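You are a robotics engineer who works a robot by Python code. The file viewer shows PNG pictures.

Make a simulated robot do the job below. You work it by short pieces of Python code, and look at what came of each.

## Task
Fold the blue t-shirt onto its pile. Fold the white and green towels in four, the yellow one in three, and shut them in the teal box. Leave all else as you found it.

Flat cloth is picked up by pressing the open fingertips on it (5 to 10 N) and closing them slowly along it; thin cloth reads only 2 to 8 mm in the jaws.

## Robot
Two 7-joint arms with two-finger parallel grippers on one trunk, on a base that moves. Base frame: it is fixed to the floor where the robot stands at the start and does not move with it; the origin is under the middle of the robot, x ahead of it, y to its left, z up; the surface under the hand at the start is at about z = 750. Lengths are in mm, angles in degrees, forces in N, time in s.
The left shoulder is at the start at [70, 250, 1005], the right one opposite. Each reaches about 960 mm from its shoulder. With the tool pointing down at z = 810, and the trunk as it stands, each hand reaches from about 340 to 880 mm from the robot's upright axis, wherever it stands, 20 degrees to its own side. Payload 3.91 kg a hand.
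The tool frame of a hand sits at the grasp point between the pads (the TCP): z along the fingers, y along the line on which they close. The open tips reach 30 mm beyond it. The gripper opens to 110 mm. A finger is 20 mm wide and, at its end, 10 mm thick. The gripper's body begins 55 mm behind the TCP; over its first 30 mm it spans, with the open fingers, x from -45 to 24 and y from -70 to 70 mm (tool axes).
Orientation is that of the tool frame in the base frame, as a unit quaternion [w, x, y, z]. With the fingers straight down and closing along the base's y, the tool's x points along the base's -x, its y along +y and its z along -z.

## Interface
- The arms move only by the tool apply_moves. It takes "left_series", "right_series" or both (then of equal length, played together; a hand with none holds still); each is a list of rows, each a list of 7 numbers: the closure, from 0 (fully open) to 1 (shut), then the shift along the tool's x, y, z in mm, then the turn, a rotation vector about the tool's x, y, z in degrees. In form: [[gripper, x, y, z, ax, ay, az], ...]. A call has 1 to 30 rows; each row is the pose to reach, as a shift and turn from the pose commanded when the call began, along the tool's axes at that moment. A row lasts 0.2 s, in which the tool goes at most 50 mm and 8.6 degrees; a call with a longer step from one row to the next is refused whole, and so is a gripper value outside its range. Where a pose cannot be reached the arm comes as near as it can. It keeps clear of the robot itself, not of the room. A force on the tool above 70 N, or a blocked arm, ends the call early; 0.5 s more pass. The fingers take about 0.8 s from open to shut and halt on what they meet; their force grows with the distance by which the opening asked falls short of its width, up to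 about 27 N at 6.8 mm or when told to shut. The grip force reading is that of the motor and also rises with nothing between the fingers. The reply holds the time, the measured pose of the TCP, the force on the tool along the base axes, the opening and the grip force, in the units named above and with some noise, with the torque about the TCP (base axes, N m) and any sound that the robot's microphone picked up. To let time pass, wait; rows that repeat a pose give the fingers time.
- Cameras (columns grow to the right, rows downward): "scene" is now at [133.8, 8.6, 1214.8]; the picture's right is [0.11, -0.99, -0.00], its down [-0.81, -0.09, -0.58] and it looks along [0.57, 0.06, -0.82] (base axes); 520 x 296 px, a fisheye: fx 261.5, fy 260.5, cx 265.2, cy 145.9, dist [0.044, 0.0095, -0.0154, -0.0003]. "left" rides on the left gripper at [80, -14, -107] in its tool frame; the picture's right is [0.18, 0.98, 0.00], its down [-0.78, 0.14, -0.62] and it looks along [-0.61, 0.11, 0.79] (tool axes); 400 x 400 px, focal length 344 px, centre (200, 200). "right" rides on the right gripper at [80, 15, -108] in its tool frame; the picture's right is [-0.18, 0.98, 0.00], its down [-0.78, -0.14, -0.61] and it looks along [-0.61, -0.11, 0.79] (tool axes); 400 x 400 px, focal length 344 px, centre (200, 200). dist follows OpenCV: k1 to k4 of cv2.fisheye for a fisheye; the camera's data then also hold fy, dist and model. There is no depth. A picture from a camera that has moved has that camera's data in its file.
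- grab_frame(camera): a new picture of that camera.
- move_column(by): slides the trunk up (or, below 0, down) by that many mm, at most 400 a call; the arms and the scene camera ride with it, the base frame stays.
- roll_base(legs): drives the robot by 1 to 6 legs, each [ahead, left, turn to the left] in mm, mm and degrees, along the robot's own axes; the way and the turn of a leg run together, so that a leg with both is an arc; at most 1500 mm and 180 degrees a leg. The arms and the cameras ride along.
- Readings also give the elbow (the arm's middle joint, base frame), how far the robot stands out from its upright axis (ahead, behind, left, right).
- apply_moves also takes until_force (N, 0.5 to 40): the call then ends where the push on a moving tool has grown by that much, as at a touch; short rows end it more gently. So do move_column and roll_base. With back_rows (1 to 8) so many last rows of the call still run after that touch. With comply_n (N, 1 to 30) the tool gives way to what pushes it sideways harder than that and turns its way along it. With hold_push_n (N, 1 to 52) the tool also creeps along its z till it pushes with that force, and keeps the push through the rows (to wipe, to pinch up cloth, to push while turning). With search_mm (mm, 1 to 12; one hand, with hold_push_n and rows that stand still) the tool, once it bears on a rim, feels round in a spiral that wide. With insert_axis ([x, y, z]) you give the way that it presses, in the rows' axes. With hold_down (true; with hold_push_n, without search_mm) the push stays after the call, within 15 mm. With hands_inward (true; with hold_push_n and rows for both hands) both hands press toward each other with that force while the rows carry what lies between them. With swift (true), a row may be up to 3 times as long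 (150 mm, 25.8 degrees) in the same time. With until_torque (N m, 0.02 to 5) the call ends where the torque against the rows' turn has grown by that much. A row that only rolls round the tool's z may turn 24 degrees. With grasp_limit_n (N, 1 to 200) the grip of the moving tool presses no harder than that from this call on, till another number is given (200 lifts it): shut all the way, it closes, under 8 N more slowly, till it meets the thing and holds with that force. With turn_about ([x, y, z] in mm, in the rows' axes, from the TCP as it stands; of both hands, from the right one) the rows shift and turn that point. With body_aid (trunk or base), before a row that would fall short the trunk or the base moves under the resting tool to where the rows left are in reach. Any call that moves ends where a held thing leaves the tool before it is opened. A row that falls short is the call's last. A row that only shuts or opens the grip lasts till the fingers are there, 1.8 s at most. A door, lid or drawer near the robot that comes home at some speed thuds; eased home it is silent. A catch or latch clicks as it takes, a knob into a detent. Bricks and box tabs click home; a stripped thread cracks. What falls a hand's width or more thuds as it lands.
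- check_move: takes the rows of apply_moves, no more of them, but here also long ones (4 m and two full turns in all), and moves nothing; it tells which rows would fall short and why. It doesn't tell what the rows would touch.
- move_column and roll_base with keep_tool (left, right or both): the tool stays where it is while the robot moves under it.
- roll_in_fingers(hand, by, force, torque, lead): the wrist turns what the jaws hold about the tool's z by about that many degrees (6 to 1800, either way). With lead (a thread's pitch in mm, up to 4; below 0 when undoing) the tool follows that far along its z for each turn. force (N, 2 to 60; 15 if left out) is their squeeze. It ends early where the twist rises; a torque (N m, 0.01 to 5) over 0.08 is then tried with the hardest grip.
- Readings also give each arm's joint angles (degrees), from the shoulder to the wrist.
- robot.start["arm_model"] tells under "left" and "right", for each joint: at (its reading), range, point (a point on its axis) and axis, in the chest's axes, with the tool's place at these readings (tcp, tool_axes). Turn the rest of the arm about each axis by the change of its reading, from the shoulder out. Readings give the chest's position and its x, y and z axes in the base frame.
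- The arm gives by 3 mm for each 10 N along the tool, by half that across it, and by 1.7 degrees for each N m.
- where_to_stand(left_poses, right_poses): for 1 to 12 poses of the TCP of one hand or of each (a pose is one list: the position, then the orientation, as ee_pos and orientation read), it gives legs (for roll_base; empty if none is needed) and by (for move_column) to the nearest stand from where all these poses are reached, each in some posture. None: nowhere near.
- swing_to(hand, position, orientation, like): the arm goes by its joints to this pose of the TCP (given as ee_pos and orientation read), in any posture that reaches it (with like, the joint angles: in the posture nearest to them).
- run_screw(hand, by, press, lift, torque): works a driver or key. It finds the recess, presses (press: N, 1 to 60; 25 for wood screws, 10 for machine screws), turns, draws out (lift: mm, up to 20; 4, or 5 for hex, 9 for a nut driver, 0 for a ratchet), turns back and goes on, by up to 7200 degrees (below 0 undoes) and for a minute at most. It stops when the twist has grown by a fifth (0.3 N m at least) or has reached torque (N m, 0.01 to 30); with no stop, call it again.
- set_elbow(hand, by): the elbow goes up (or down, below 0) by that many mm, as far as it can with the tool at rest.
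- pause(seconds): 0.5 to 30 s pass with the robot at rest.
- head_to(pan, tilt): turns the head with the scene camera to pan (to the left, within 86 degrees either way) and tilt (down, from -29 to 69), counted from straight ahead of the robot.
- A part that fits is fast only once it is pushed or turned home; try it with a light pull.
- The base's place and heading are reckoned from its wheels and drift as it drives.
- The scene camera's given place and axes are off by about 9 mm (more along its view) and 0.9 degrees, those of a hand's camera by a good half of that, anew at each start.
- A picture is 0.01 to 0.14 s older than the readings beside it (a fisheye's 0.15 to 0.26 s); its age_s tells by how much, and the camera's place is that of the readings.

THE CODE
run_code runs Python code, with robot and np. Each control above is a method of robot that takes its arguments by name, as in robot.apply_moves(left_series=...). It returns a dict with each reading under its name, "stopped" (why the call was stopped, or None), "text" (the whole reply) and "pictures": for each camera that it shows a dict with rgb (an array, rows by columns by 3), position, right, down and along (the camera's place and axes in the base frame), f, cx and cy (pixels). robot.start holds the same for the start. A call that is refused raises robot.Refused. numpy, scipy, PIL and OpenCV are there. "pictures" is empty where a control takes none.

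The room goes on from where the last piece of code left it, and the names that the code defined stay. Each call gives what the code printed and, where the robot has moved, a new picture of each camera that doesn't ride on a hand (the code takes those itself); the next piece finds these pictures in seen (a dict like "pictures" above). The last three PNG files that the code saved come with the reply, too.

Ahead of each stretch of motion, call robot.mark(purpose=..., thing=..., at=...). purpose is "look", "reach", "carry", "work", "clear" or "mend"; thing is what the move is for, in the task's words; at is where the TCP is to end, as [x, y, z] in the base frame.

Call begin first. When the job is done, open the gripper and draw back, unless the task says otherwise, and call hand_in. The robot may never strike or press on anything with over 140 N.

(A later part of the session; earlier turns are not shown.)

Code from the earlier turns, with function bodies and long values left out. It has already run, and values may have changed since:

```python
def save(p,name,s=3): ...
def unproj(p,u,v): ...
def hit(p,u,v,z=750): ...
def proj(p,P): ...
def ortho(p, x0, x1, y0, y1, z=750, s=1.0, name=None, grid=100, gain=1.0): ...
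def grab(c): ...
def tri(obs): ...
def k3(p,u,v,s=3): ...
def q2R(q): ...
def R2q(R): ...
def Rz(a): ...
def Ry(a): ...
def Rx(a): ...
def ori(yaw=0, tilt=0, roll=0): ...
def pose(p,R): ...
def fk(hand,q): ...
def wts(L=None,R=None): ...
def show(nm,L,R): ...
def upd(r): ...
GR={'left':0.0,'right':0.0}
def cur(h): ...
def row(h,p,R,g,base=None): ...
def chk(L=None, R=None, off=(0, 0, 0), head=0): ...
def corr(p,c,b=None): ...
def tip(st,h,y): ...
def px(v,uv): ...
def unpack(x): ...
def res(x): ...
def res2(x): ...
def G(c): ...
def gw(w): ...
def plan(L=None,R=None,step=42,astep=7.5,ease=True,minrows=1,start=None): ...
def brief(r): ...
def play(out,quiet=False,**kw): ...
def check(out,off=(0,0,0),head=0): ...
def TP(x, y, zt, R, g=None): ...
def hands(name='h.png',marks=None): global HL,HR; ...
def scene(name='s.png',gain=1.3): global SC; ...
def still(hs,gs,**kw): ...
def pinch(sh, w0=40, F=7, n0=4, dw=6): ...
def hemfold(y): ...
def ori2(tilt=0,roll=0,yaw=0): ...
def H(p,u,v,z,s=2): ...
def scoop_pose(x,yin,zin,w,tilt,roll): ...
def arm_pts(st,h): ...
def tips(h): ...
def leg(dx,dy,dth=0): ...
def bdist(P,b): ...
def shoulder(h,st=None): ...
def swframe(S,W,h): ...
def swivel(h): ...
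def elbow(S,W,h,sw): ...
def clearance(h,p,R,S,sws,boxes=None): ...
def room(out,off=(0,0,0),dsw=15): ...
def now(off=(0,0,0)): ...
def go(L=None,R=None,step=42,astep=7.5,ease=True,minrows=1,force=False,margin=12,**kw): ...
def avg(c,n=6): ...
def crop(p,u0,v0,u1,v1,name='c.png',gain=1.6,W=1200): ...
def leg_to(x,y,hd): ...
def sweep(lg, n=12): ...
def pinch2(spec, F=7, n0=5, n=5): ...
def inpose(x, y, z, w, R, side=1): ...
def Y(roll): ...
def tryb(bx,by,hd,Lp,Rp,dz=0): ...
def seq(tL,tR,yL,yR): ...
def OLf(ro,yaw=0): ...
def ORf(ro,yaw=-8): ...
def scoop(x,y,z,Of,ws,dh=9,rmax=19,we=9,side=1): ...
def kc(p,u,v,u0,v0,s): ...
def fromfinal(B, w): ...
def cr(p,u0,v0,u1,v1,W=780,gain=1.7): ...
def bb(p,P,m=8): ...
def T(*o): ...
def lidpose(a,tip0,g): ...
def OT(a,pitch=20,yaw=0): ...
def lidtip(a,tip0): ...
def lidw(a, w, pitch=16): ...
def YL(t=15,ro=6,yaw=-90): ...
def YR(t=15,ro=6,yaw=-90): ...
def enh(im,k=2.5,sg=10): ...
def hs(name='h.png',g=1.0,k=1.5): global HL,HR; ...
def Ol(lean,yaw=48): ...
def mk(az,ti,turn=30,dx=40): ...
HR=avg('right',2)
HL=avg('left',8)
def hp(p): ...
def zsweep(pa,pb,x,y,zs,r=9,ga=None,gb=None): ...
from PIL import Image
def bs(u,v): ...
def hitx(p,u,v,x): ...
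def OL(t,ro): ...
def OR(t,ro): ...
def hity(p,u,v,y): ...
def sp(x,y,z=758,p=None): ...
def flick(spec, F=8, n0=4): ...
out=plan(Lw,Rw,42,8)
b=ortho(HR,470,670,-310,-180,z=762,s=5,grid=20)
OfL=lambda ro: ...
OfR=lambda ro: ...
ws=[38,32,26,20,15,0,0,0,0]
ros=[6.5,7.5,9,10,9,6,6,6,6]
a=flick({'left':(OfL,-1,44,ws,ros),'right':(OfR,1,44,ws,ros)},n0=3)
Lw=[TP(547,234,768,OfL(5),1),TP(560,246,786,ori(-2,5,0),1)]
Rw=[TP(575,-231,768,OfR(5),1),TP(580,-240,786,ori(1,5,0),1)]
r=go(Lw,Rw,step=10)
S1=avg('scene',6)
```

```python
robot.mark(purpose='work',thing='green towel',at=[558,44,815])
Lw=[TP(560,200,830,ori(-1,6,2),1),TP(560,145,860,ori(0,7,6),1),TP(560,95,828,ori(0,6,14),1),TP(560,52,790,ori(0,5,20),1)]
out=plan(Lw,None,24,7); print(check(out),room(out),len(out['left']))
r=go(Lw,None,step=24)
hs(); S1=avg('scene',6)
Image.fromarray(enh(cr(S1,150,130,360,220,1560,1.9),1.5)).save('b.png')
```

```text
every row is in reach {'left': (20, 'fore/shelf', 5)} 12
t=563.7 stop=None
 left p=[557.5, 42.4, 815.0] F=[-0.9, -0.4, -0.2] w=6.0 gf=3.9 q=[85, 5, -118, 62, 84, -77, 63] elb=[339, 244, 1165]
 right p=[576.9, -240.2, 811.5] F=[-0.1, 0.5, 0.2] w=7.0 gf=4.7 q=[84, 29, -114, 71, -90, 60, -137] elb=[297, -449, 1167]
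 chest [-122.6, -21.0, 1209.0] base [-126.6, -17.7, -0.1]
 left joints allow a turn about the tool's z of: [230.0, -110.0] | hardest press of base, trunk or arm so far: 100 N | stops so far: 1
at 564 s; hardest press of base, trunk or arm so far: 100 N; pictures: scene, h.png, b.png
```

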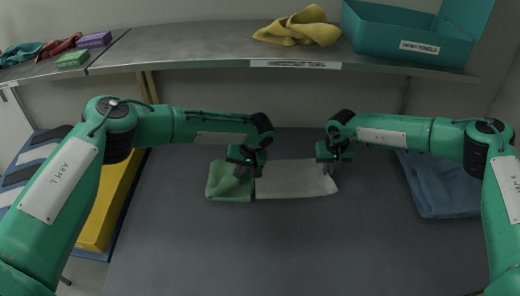

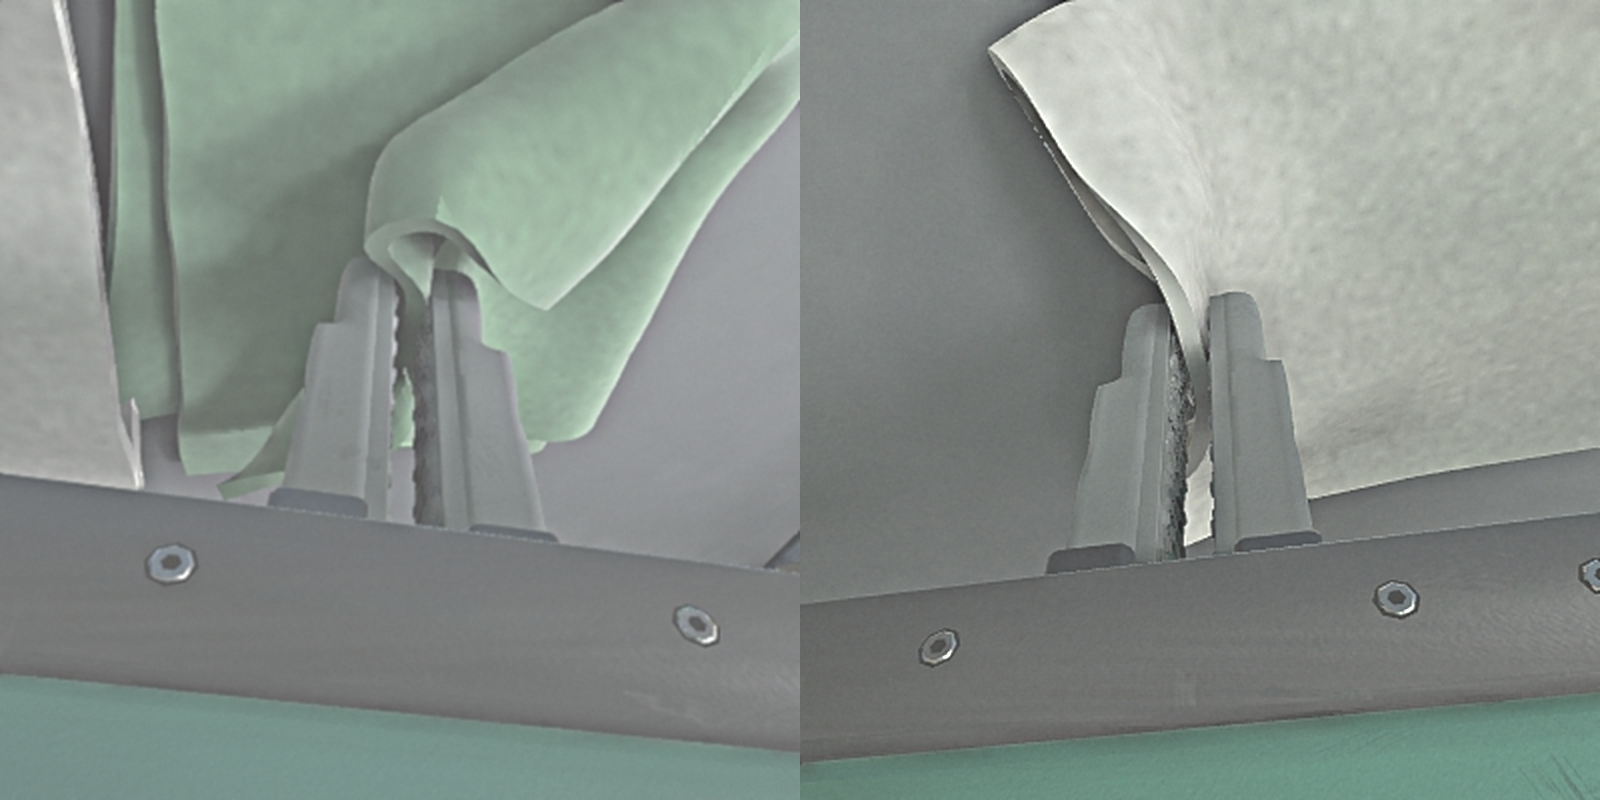

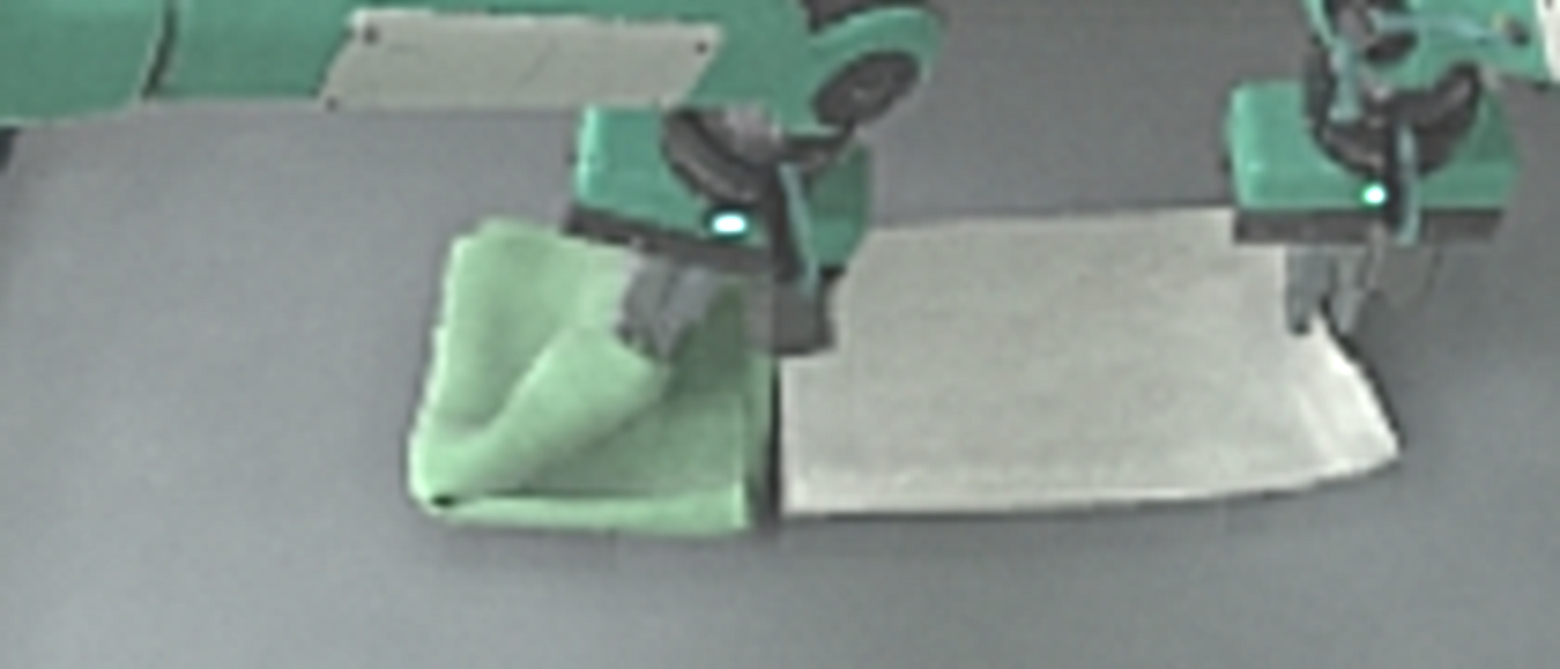

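```python
k2=1560/210
def b2(u,v,p=None): return (p or S1,150+u/k2,130+v/k2)
print('tip',T((HL,272,152),b2(572,333)))
print(hit(HL,92,236,766),hit(HL,113,246,772),hit(HL,85,100,766),hit(HL,58,100,760))
robot.mark(purpose='work',thing='green towel',at=[557,30,805])
r=go([TP(559,42,779,ori(0,5,22),1),TP(559,39,777,ori(0,5,22),1)],None,step=10,quiet=True)
robot.mark(purpose='clear',thing='green towel',at=[520,30,860])
r=go([TP(559,36,777,ori(0,5,22),gw(24)),TP(559,18,778,ori(0,5,20),gw(26)),TP(552,8,812,ori(0,8,12),gw(30)),TP(510,30,840,ori(0,18,0),gw(34))],None,step=16)
hs(); S1=avg('scene',6)
Image.fromarray(enh(cr(S1,150,130,360,220,1560,1.9),1.5)).save('b.png')
```

```text
tip (array([561.4,  87. , 790.2]), [0.5, 0.5])
[637.93   7.6  766.  ] [642.13  18.87 772.  ] [549.89   5.57 766.  ] [553.62  -4.63 760.  ]
t=567.2 stop=None
 left p=[501.1, 30.5, 868.2] F=[-1.2, -0.5, -0.1] w=31.9 gf=0.1 q=[92, 20, -116, 94, 69, -60, 83] elb=[325, 347, 1211]
 right p=[577.0, -240.1, 811.5] F=[-0.2, 0.4, 0.4] w=7.0 gf=5.3 q=[84, 29, -114, 71, -90, 60, -137] elb=[297, -448, 1168]
 chest [-123.1, -20.6, 1210.0] base [-126.6, -17.7, -0.1]
 left joints allow a turn about the tool's z of: [260.0, -150.0] | hardest press of base, trunk or arm so far: 100 N | stops so far: 1
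at 567 s; hardest press of base, trunk or arm so far: 100 N; pictures: scene, h.png, b.png
```

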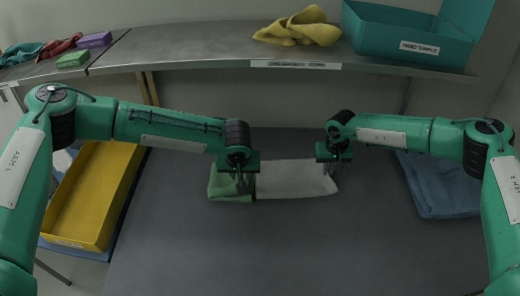

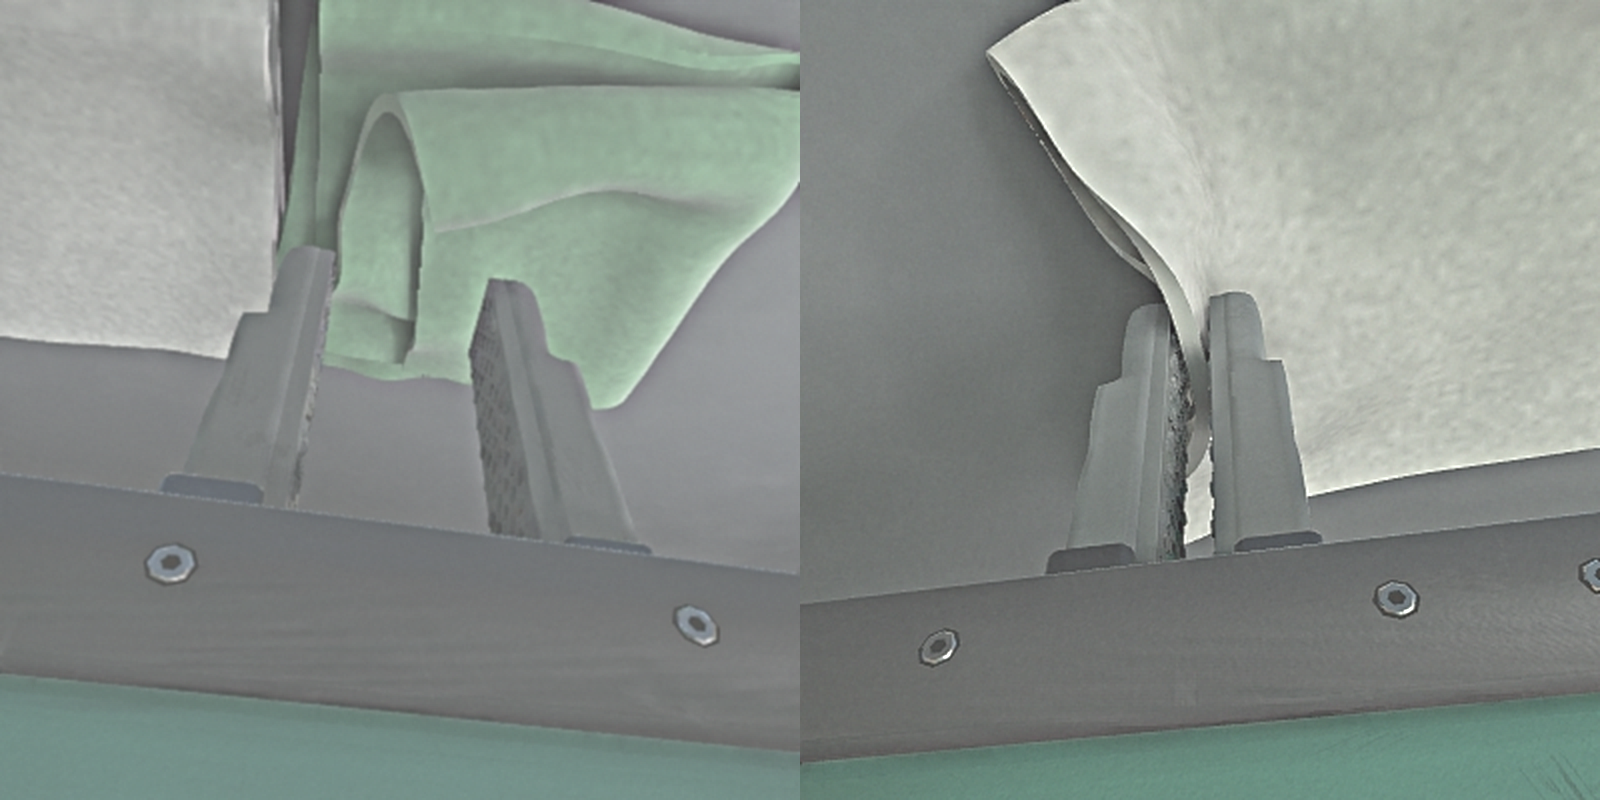

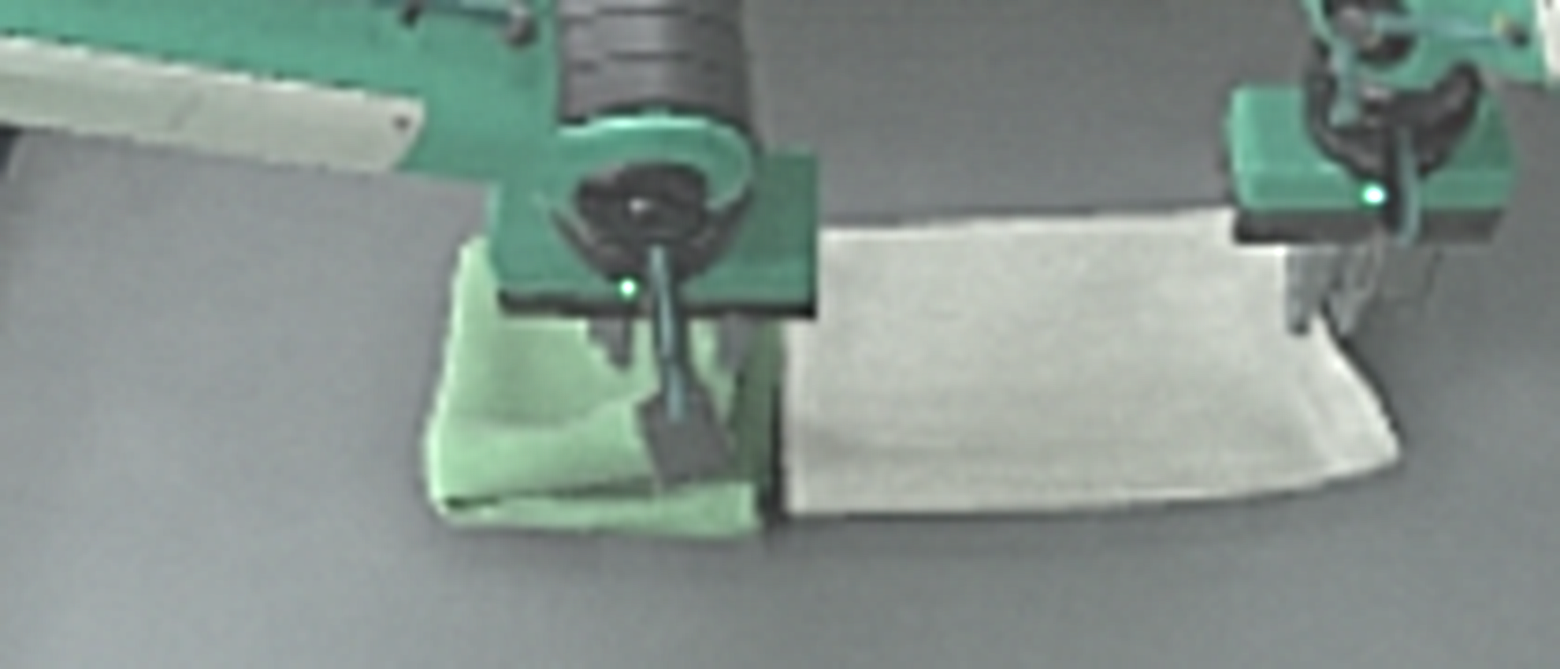

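```python
HL=avg('left',8)
Image.fromarray(enh(cr(HL,100,0,400,240,1500,1.0),2.5)).save('a.png')
ortho(HL,440,700,-60,200,z=772,s=4,grid=20,name='o.png')
```

```text
at 567 s; hardest press of base, trunk or arm so far: 100 N; pictures: a.png, o.png
```

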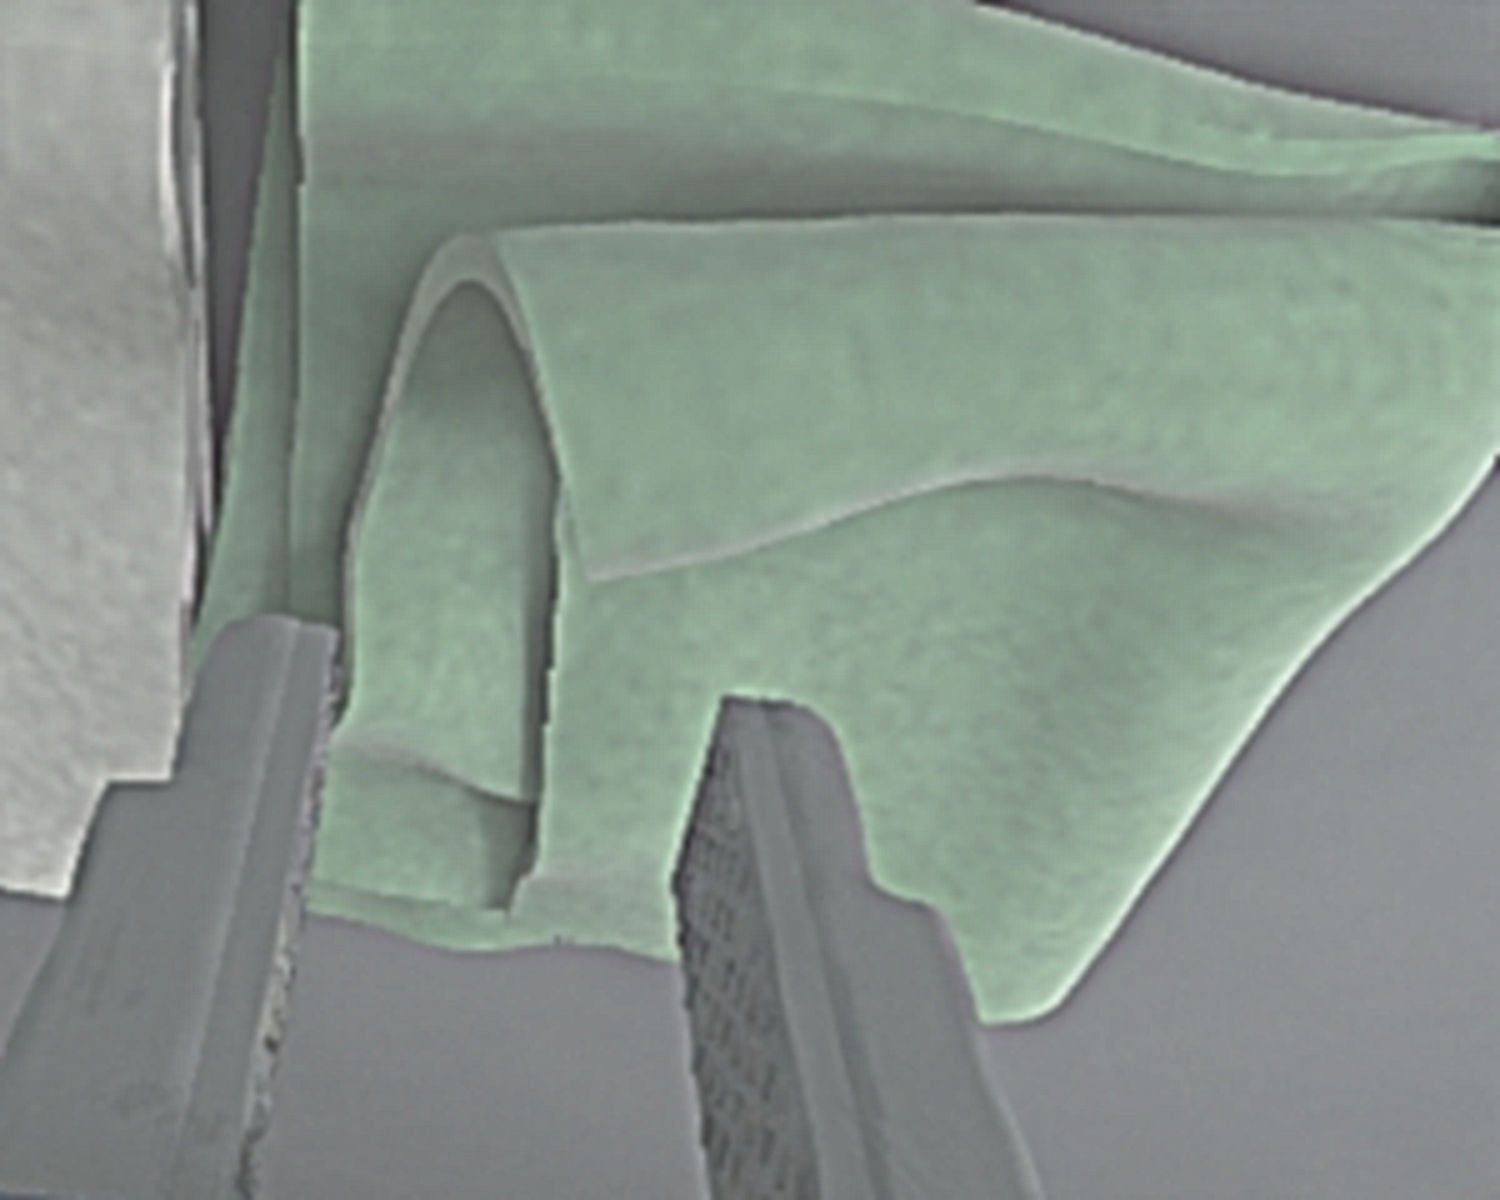

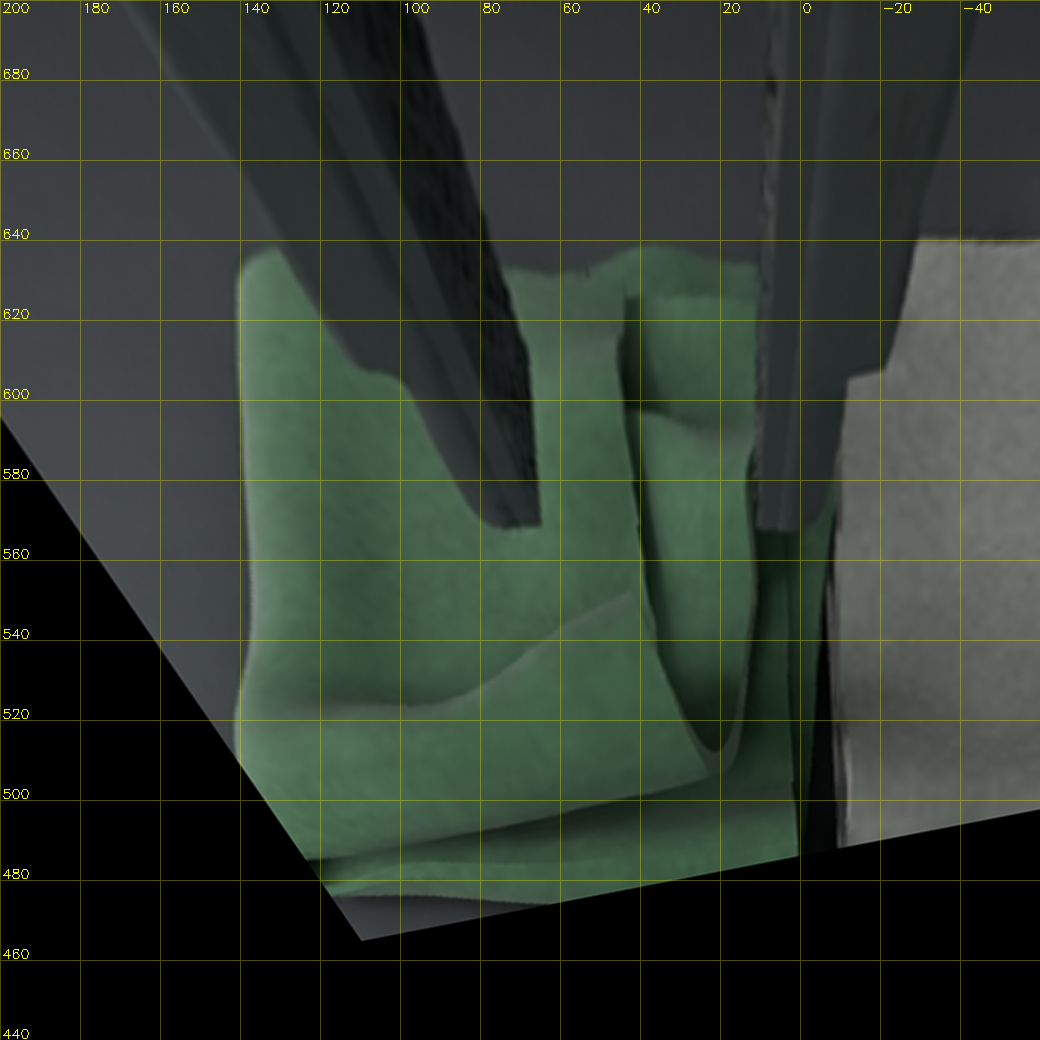

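```python
def la(u,v): return (HL,100+u/5,v/5)
print('tip',T(la(590,580),b2(640,398)))
print('ridge',T(la(1030,470),b2(555,427)),T(la(1300,510),b2(490,415)))
for z in(780,790,800,810):
    P=hit(*la(590,580),z); uv=proj(S1,P[None])[0]; P2=hit(*la(470,240),z); uv2=proj(S1,P2[None])[0]
    print(z,P.round(),((uv+.5-[150,130])*k2).round(),P2.round(),((uv2+.5-[150,130])*k2).round())
Image.fromarray(enh(cr(S1,200,155,265,210,1300,2.0),2)).save('b.png')
```

```text
tip (array([497.1,  41.7, 831. ]), [8.2, 8.2])
ridge (array([532.3,  94.7, 761.6]), [0.8, 0.8]) (array([519.5, 118.9, 781.6]), [3.4, 3.4])
780 [545.  42. 780.] [677. 382.] [502.  20. 780.] [722. 462.]
790 [536.  40. 790.] [678. 384.] [496.  20. 790.] [721. 461.]
800 [527.  39. 800.] [678. 386.] [489.  20. 800.] [719. 459.]
810 [517.  37. 810.] [679. 389.] [483.  20. 810.] [718. 458.]
at 567 s; hardest press of base, trunk or arm so far: 100 N; pictures: b.png
```

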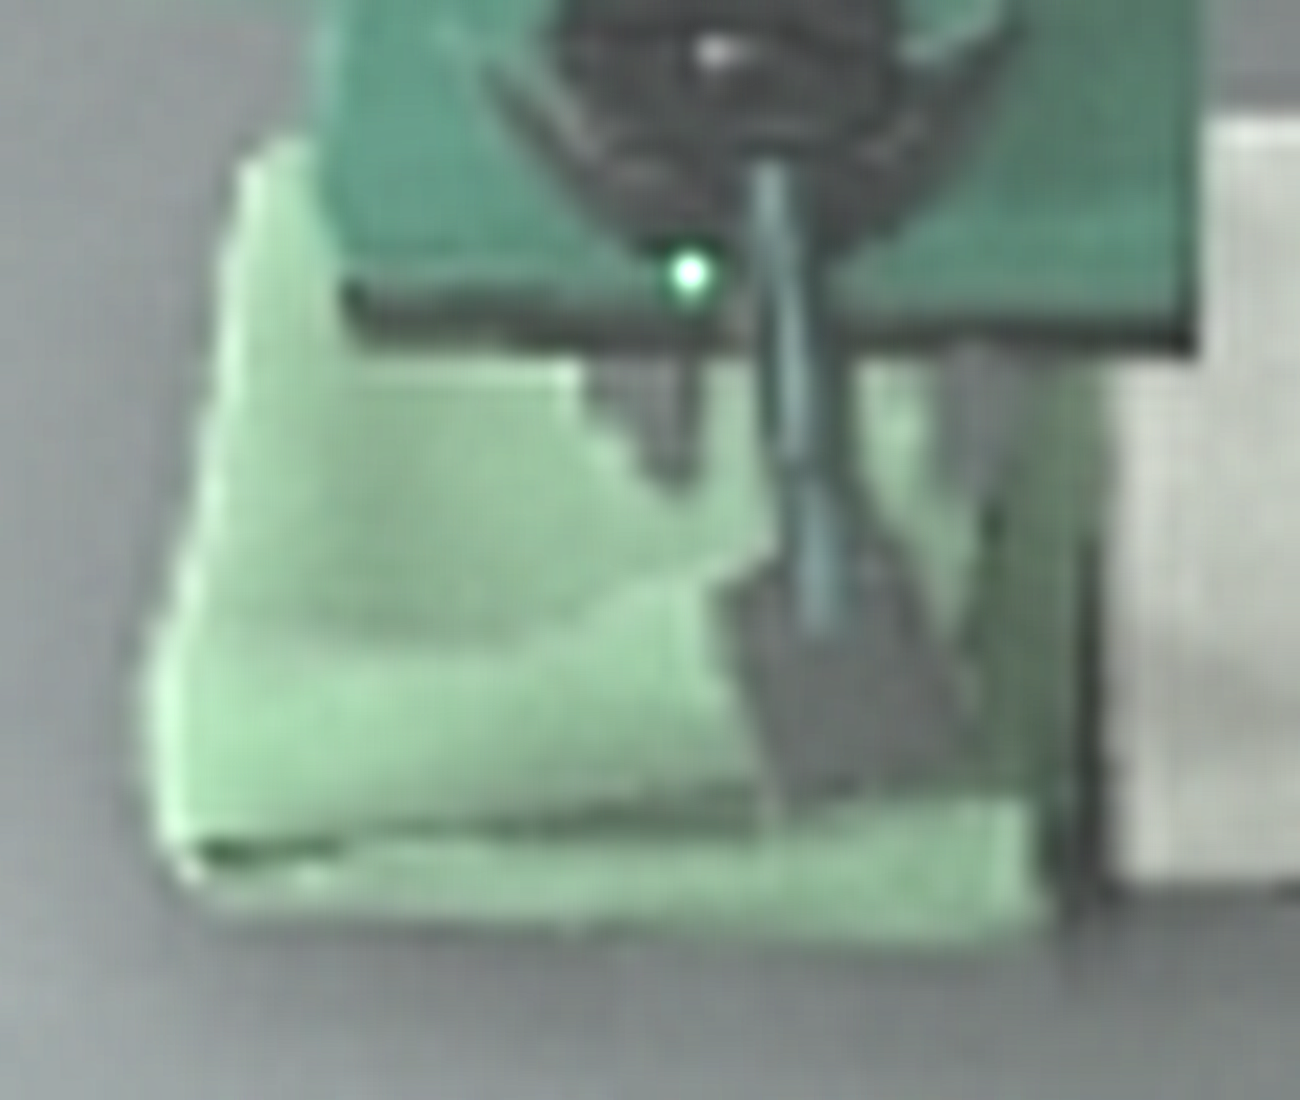

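```python
La=HL
robot.mark(purpose='mend',thing='green towel',at=[530,50,865])
r=go([TP(535,45,838,ori(-88,10,6),gw(44))],None,step=30,astep=8)
HL=avg('left',6); S1=avg('scene',6)
Image.fromarray(enh(cr(HL,0,0,400,300,1400,1.0),2.5)).save('a.png')
Image.fromarray(enh(cr(S1,200,155,265,210,1100,2.0),2)).save('b.png')
```

```text
t=570.0 stop=None
 left p=[531.7, 49.7, 865.9] F=[-0.9, -0.5, 0.0] w=42.0 gf=0.0 q=[90, 22, -115, 83, 93, -54, -28] elb=[319, 364, 1206]
 right p=[576.8, -239.8, 811.6] F=[-0.2, 0.4, 0.4] w=7.0 gf=5.1 q=[84, 29, -114, 71, -90, 60, -137] elb=[297, -448, 1169]
 chest [-122.9, -20.2, 1210.7] base [-126.6, -17.7, -0.1]
 left joints allow a turn about the tool's z of: [140.0, -200.0] | hardest press of base, trunk or arm so far: 100 N | stops so far: 1
at 570 s; hardest press of base, trunk or arm so far: 100 N; pictures: scene, a.png, b.png
```

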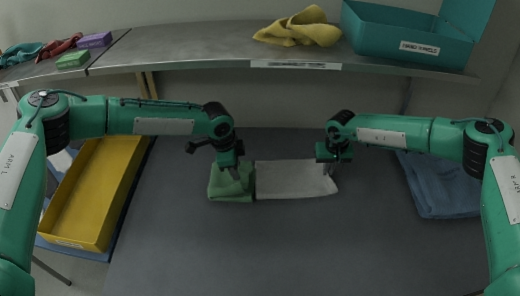

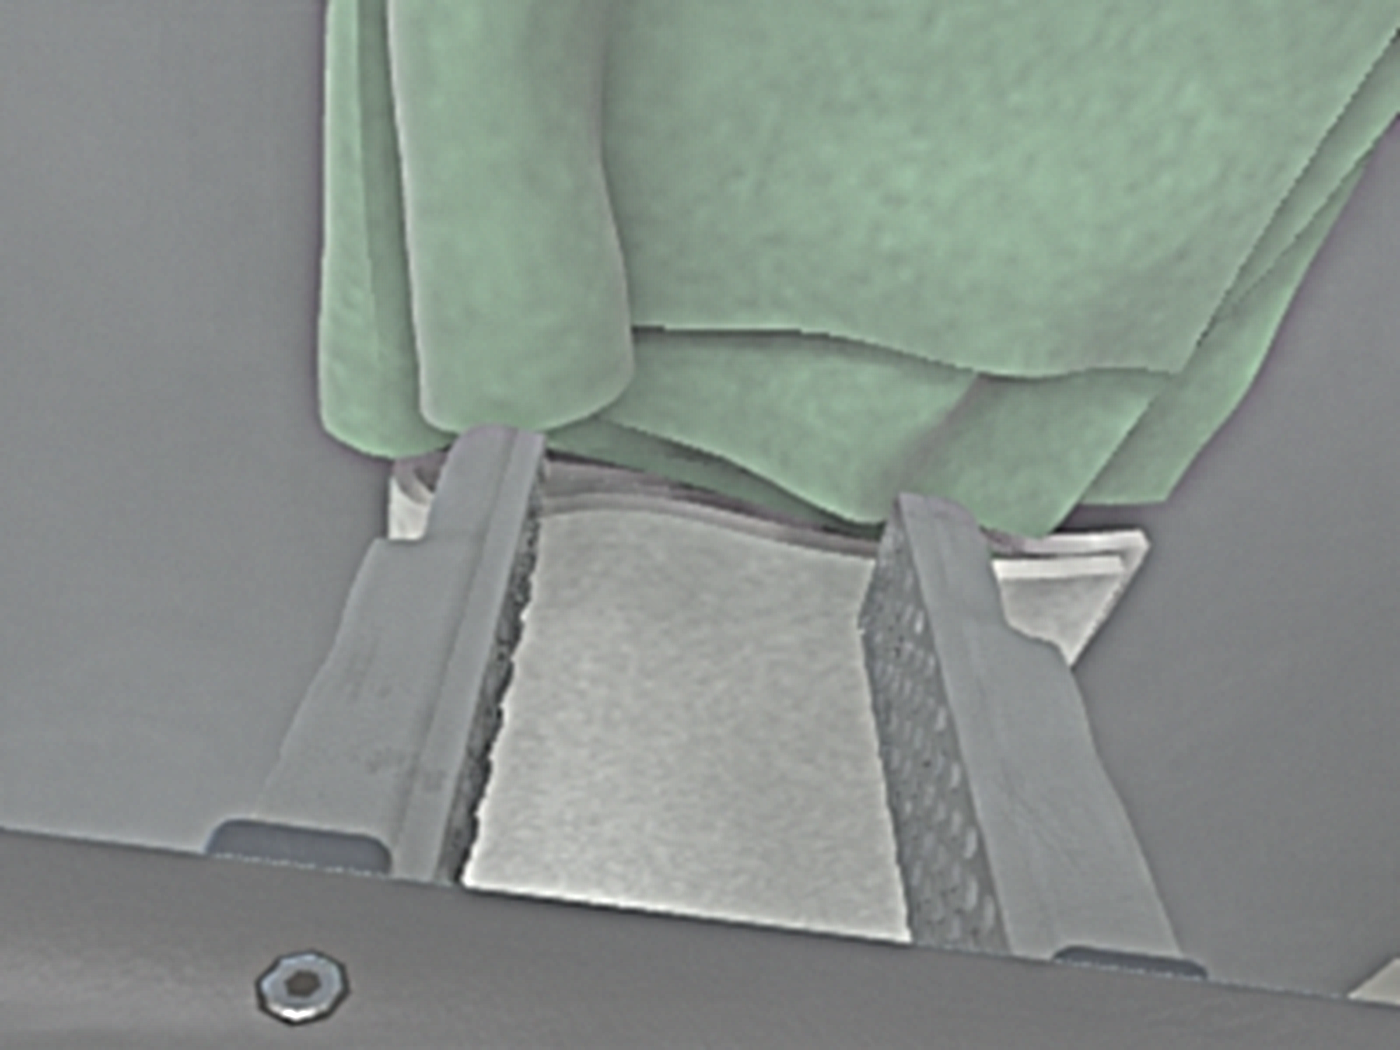

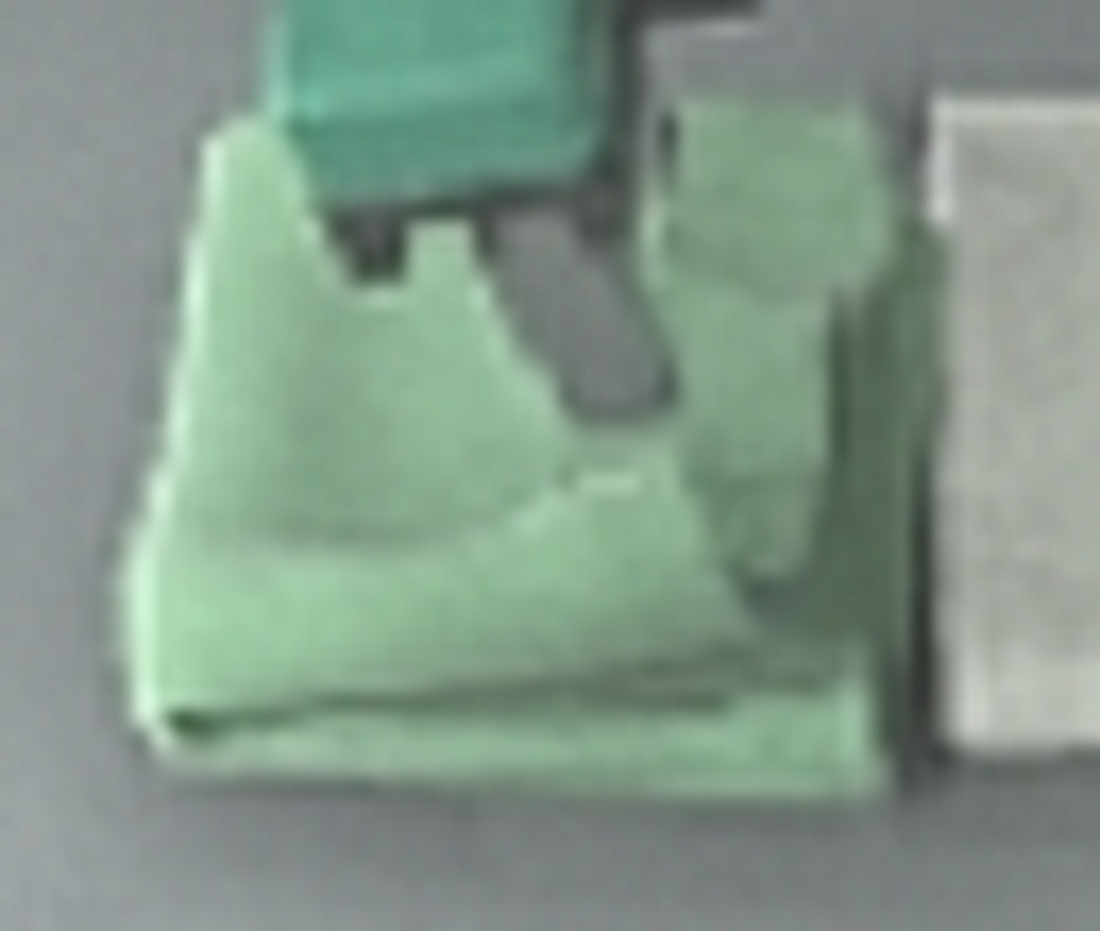

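```python
def lb(u,v): return (HL,u/3.5,v/3.5)
def la(u,v): return (La,100+u/5,v/5)
print('tip',T(la(590,580),lb(632,360)))
print('near',T(la(480,240),lb(425,415)))
print('upper corner',T(la(510,912),lb(1182,372)))
print('wrinkle',T(la(340,745),lb(885,520)))
print('base near corner',hit(*lb(325,420),764),hit(*lb(1165,498),768),hit(*lb(1045,535),772))
print('white',hit(*lb(392,460),764),hit(*lb(1145,535),768))
```

```text
tip (array([527.7,  39.4, 796.8]), [1.4, 1.4])
near (array([496.8,  20.4, 789.2]), [0.8, 0.8])
upper corner (array([623.5,  43.1, 775.1]), [1.3, 1.3])
wrinkle (array([577.1,  12.2, 786.9]), [2.2, 2.2])
base near corner [478.59  -3.92 764.  ] [642.43   9.91 768.  ] [619.81  -0.47 772.  ]
white [490.86 -11.03 764.  ] [643.35   0.04 768.  ]
at 570 s; hardest press of base, trunk or arm so far: 100 N; pictures: none, as the robot has not moved
```

```python
robot.mark(purpose='mend',thing='green towel',at=[472,42,810])
Lw=[TP(552,58,812,ori(-90,5,-10),gw(8)),TP(546,58,783,ori(-90,3,-16),1),TP(520,52,783,ori(-90,3,-14),1),TP(492,44,783,ori(-90,3,-5),1),TP(465,38,781,ori(-90,3,4),1),TP(440,40,810,ori(-90,6,8),1)]
out=plan(Lw,None,14,6); print(check(out),room(out),len(out['left']))
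r=go(Lw,None,step=14,astep=6)
HL=avg('left',4); S1=avg('scene',6)
Image.fromarray(enh(cr(HL,0,0,400,300,1200,1.0),2.5)).save('a.png')
Image.fromarray(enh(cr(S1,200,155,265,210,1100,2.0),2)).save('b.png')
```

```text
every row is in reach {'left': (30, 'fore/shelf', 2)} 16
t=573.7 stop=None
 left p=[436.3, 42.9, 838.3] F=[-1.1, -0.3, 0.1] w=0.0 gf=20.1 q=[94, 22, -123, 100, 79, -52, -7] elb=[318, 366, 1222]
 right p=[577.0, -239.8, 811.5] F=[-0.1, 0.4, 0.3] w=7.0 gf=5.1 q=[85, 29, -114, 71, -90, 60, -137] elb=[297, -448, 1167]
 chest [-123.0, -20.5, 1207.6] base [-126.6, -17.7, -0.1]
 left joints allow a turn about the tool's z of: [160.0, -190.0] | hardest press of base, trunk or arm so far: 100 N | stops so far: 1
at 574 s; hardest press of base, trunk or arm so far: 100 N; pictures: scene, a.png, b.png
```

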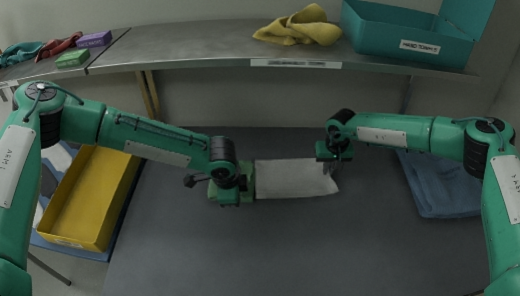

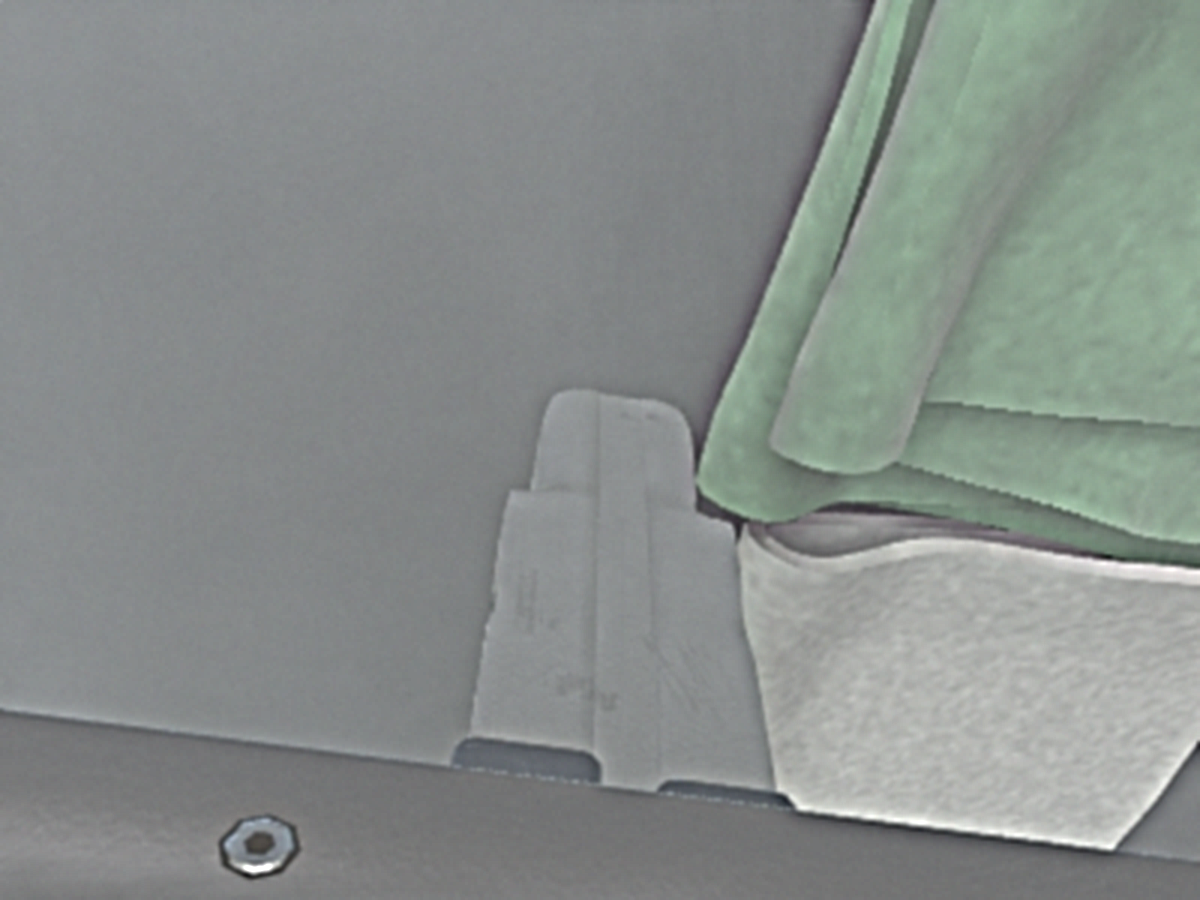

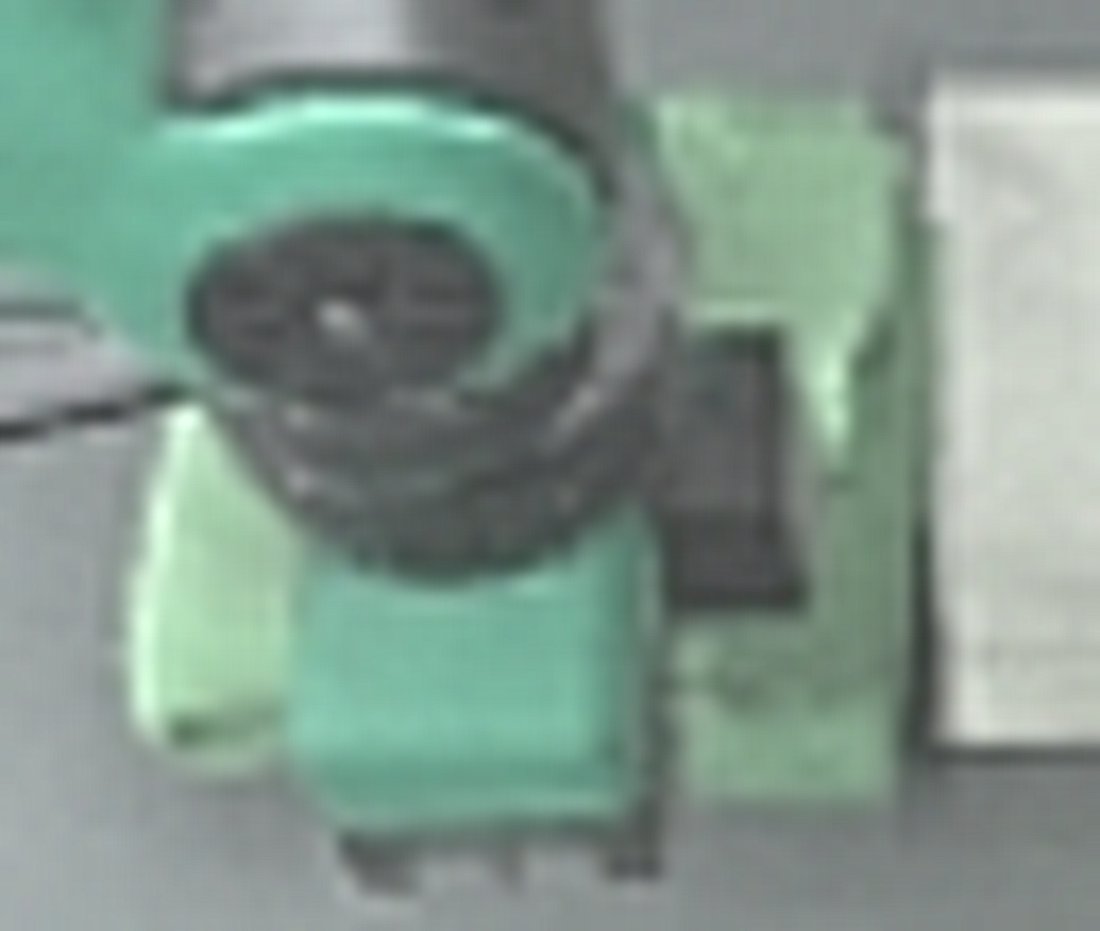

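```python
print(hit(HL,905/3,440/3,797),hit(HL,770/3,445/3,789),hit(HL,840/3,473/3,802),hit(HL,702/3,485/3,766))
robot.mark(purpose='mend',thing='green towel',at=[510,50,820])
r=go([TP(470,46,828,ori(-90,5,5),gw(40)),TP(508,50,822,ori(-90,4,0),gw(52)),TP(509,50,791,ori(-90,3,0),gw(52))],None,step=20)
HL=avg('left',4)
Image.fromarray(enh(cr(HL,0,0,400,300,1200,1.0),2.5)).save('a.png')
```

```text
[493.13  38.25 797.  ] [474.13  29.19 789.  ] [481.55  34.08 802.  ] [473.61   1.54 766.  ]
t=575.7 stop=None
 left p=[508.6, 51.7, 819.6] F=[-0.6, -0.3, 0.0] w=52.1 gf=0.1 q=[88, 18, -118, 79, 96, -58, -30] elb=[327, 337, 1189]
 right p=[576.9, -240.0, 811.7] F=[0.0, 0.4, 0.3] w=7.0 gf=4.4 q=[84, 29, -114, 71, -90, 60, -137] elb=[297, -448, 1169]
 chest [-122.9, -20.4, 1211.0] base [-126.6, -17.7, -0.1]
 left joints allow a turn about the tool's z of: [140.0, -210.0] | hardest press of base, trunk or arm so far: 100 N | stops so far: 1
at 576 s; hardest press of base, trunk or arm so far: 100 N; pictures: scene, a.png
```

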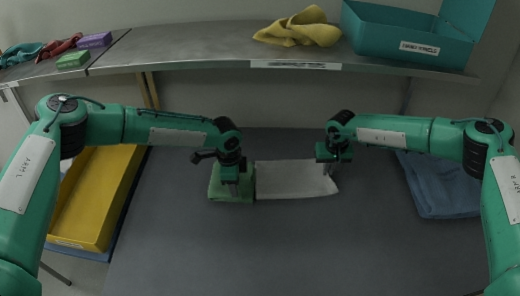

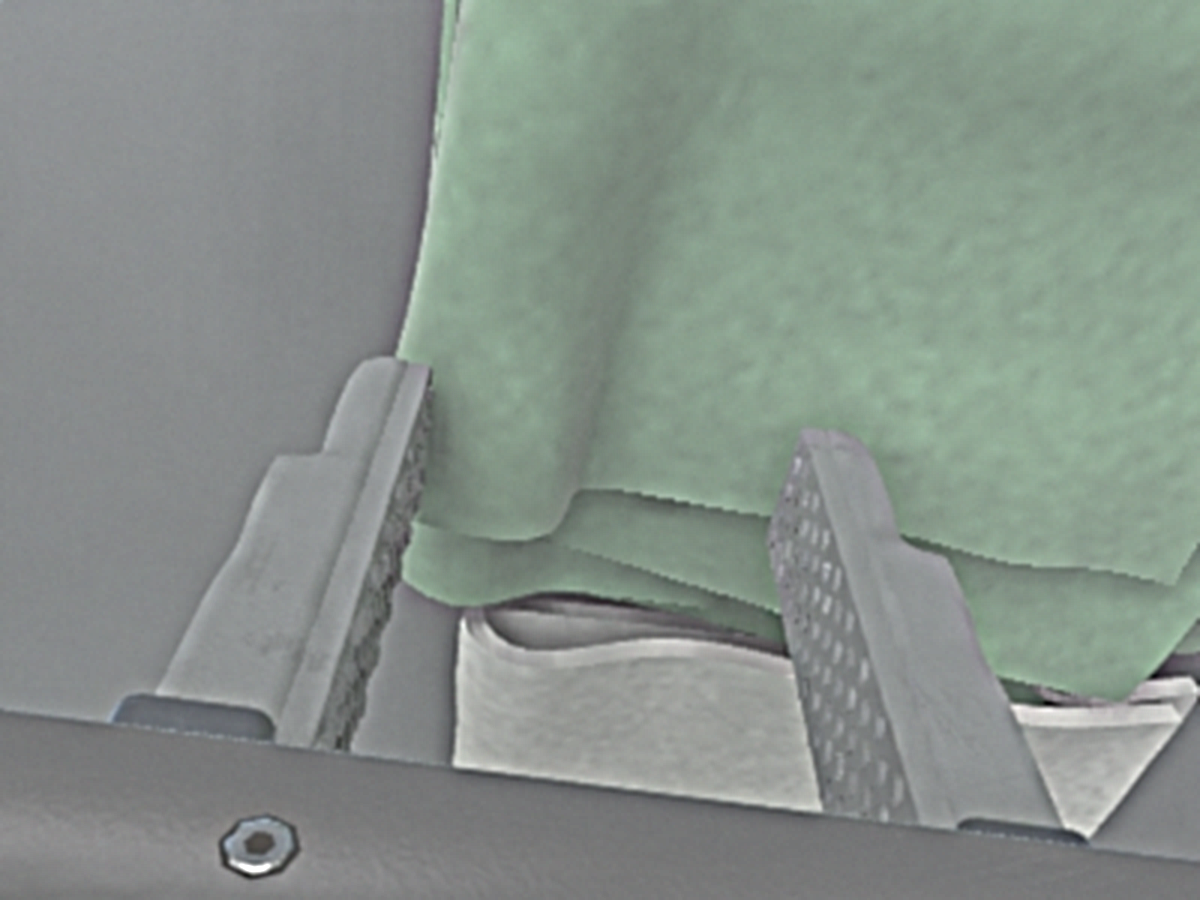

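```python
robot.mark(purpose='mend',thing='green towel',at=[488,26,815])
r=go([TP(503,50,804,ori(-90,3,0),gw(50)),TP(488,50,803,ori(-90,3,0),gw(48)),TP(488,50,783,ori(-90,3,0),gw(48))],None,step=12,quiet=True)
Hq=avg('left',3)
r=still(['left'],[gw(30),gw(16),1,1,1]); brief(r)
HL=avg('left',3)
Image.fromarray(np.hstack([enh(cr(Hq,0,0,400,300,800,1.0),2.5),enh(cr(HL,0,0,400,300,800,1.0),2.5)])).save('a.png')
```

```text
t=579.0 stop=None
 left p=[488.8, 51.4, 812.4] F=[-0.8, -0.1, 0.0] w=4.6 gf=27.5 q=[89, 18, -120, 83, 94, -57, -27] elb=[326, 340, 1191]
 right p=[576.9, -239.8, 811.6] F=[-0.1, 0.6, 0.4] w=7.0 gf=5.4 q=[85, 29, -114, 71, -90, 60, -137] elb=[297, -448, 1169]
 chest [-122.8, -20.1, 1210.0] base [-126.6, -17.7, -0.1]
 left_mean force: [-0.85, -0.45, -0.02] | right_mean force: [-0.08, 0.56, 0.39] | left joints allow a turn about the tool's z of: [140.0, -210.0] | hardest press of base, trunk or arm so far: 100 N | stops so far: 1
at 579 s; hardest press of base, trunk or arm so far: 100 N; pictures: scene, a.png
```

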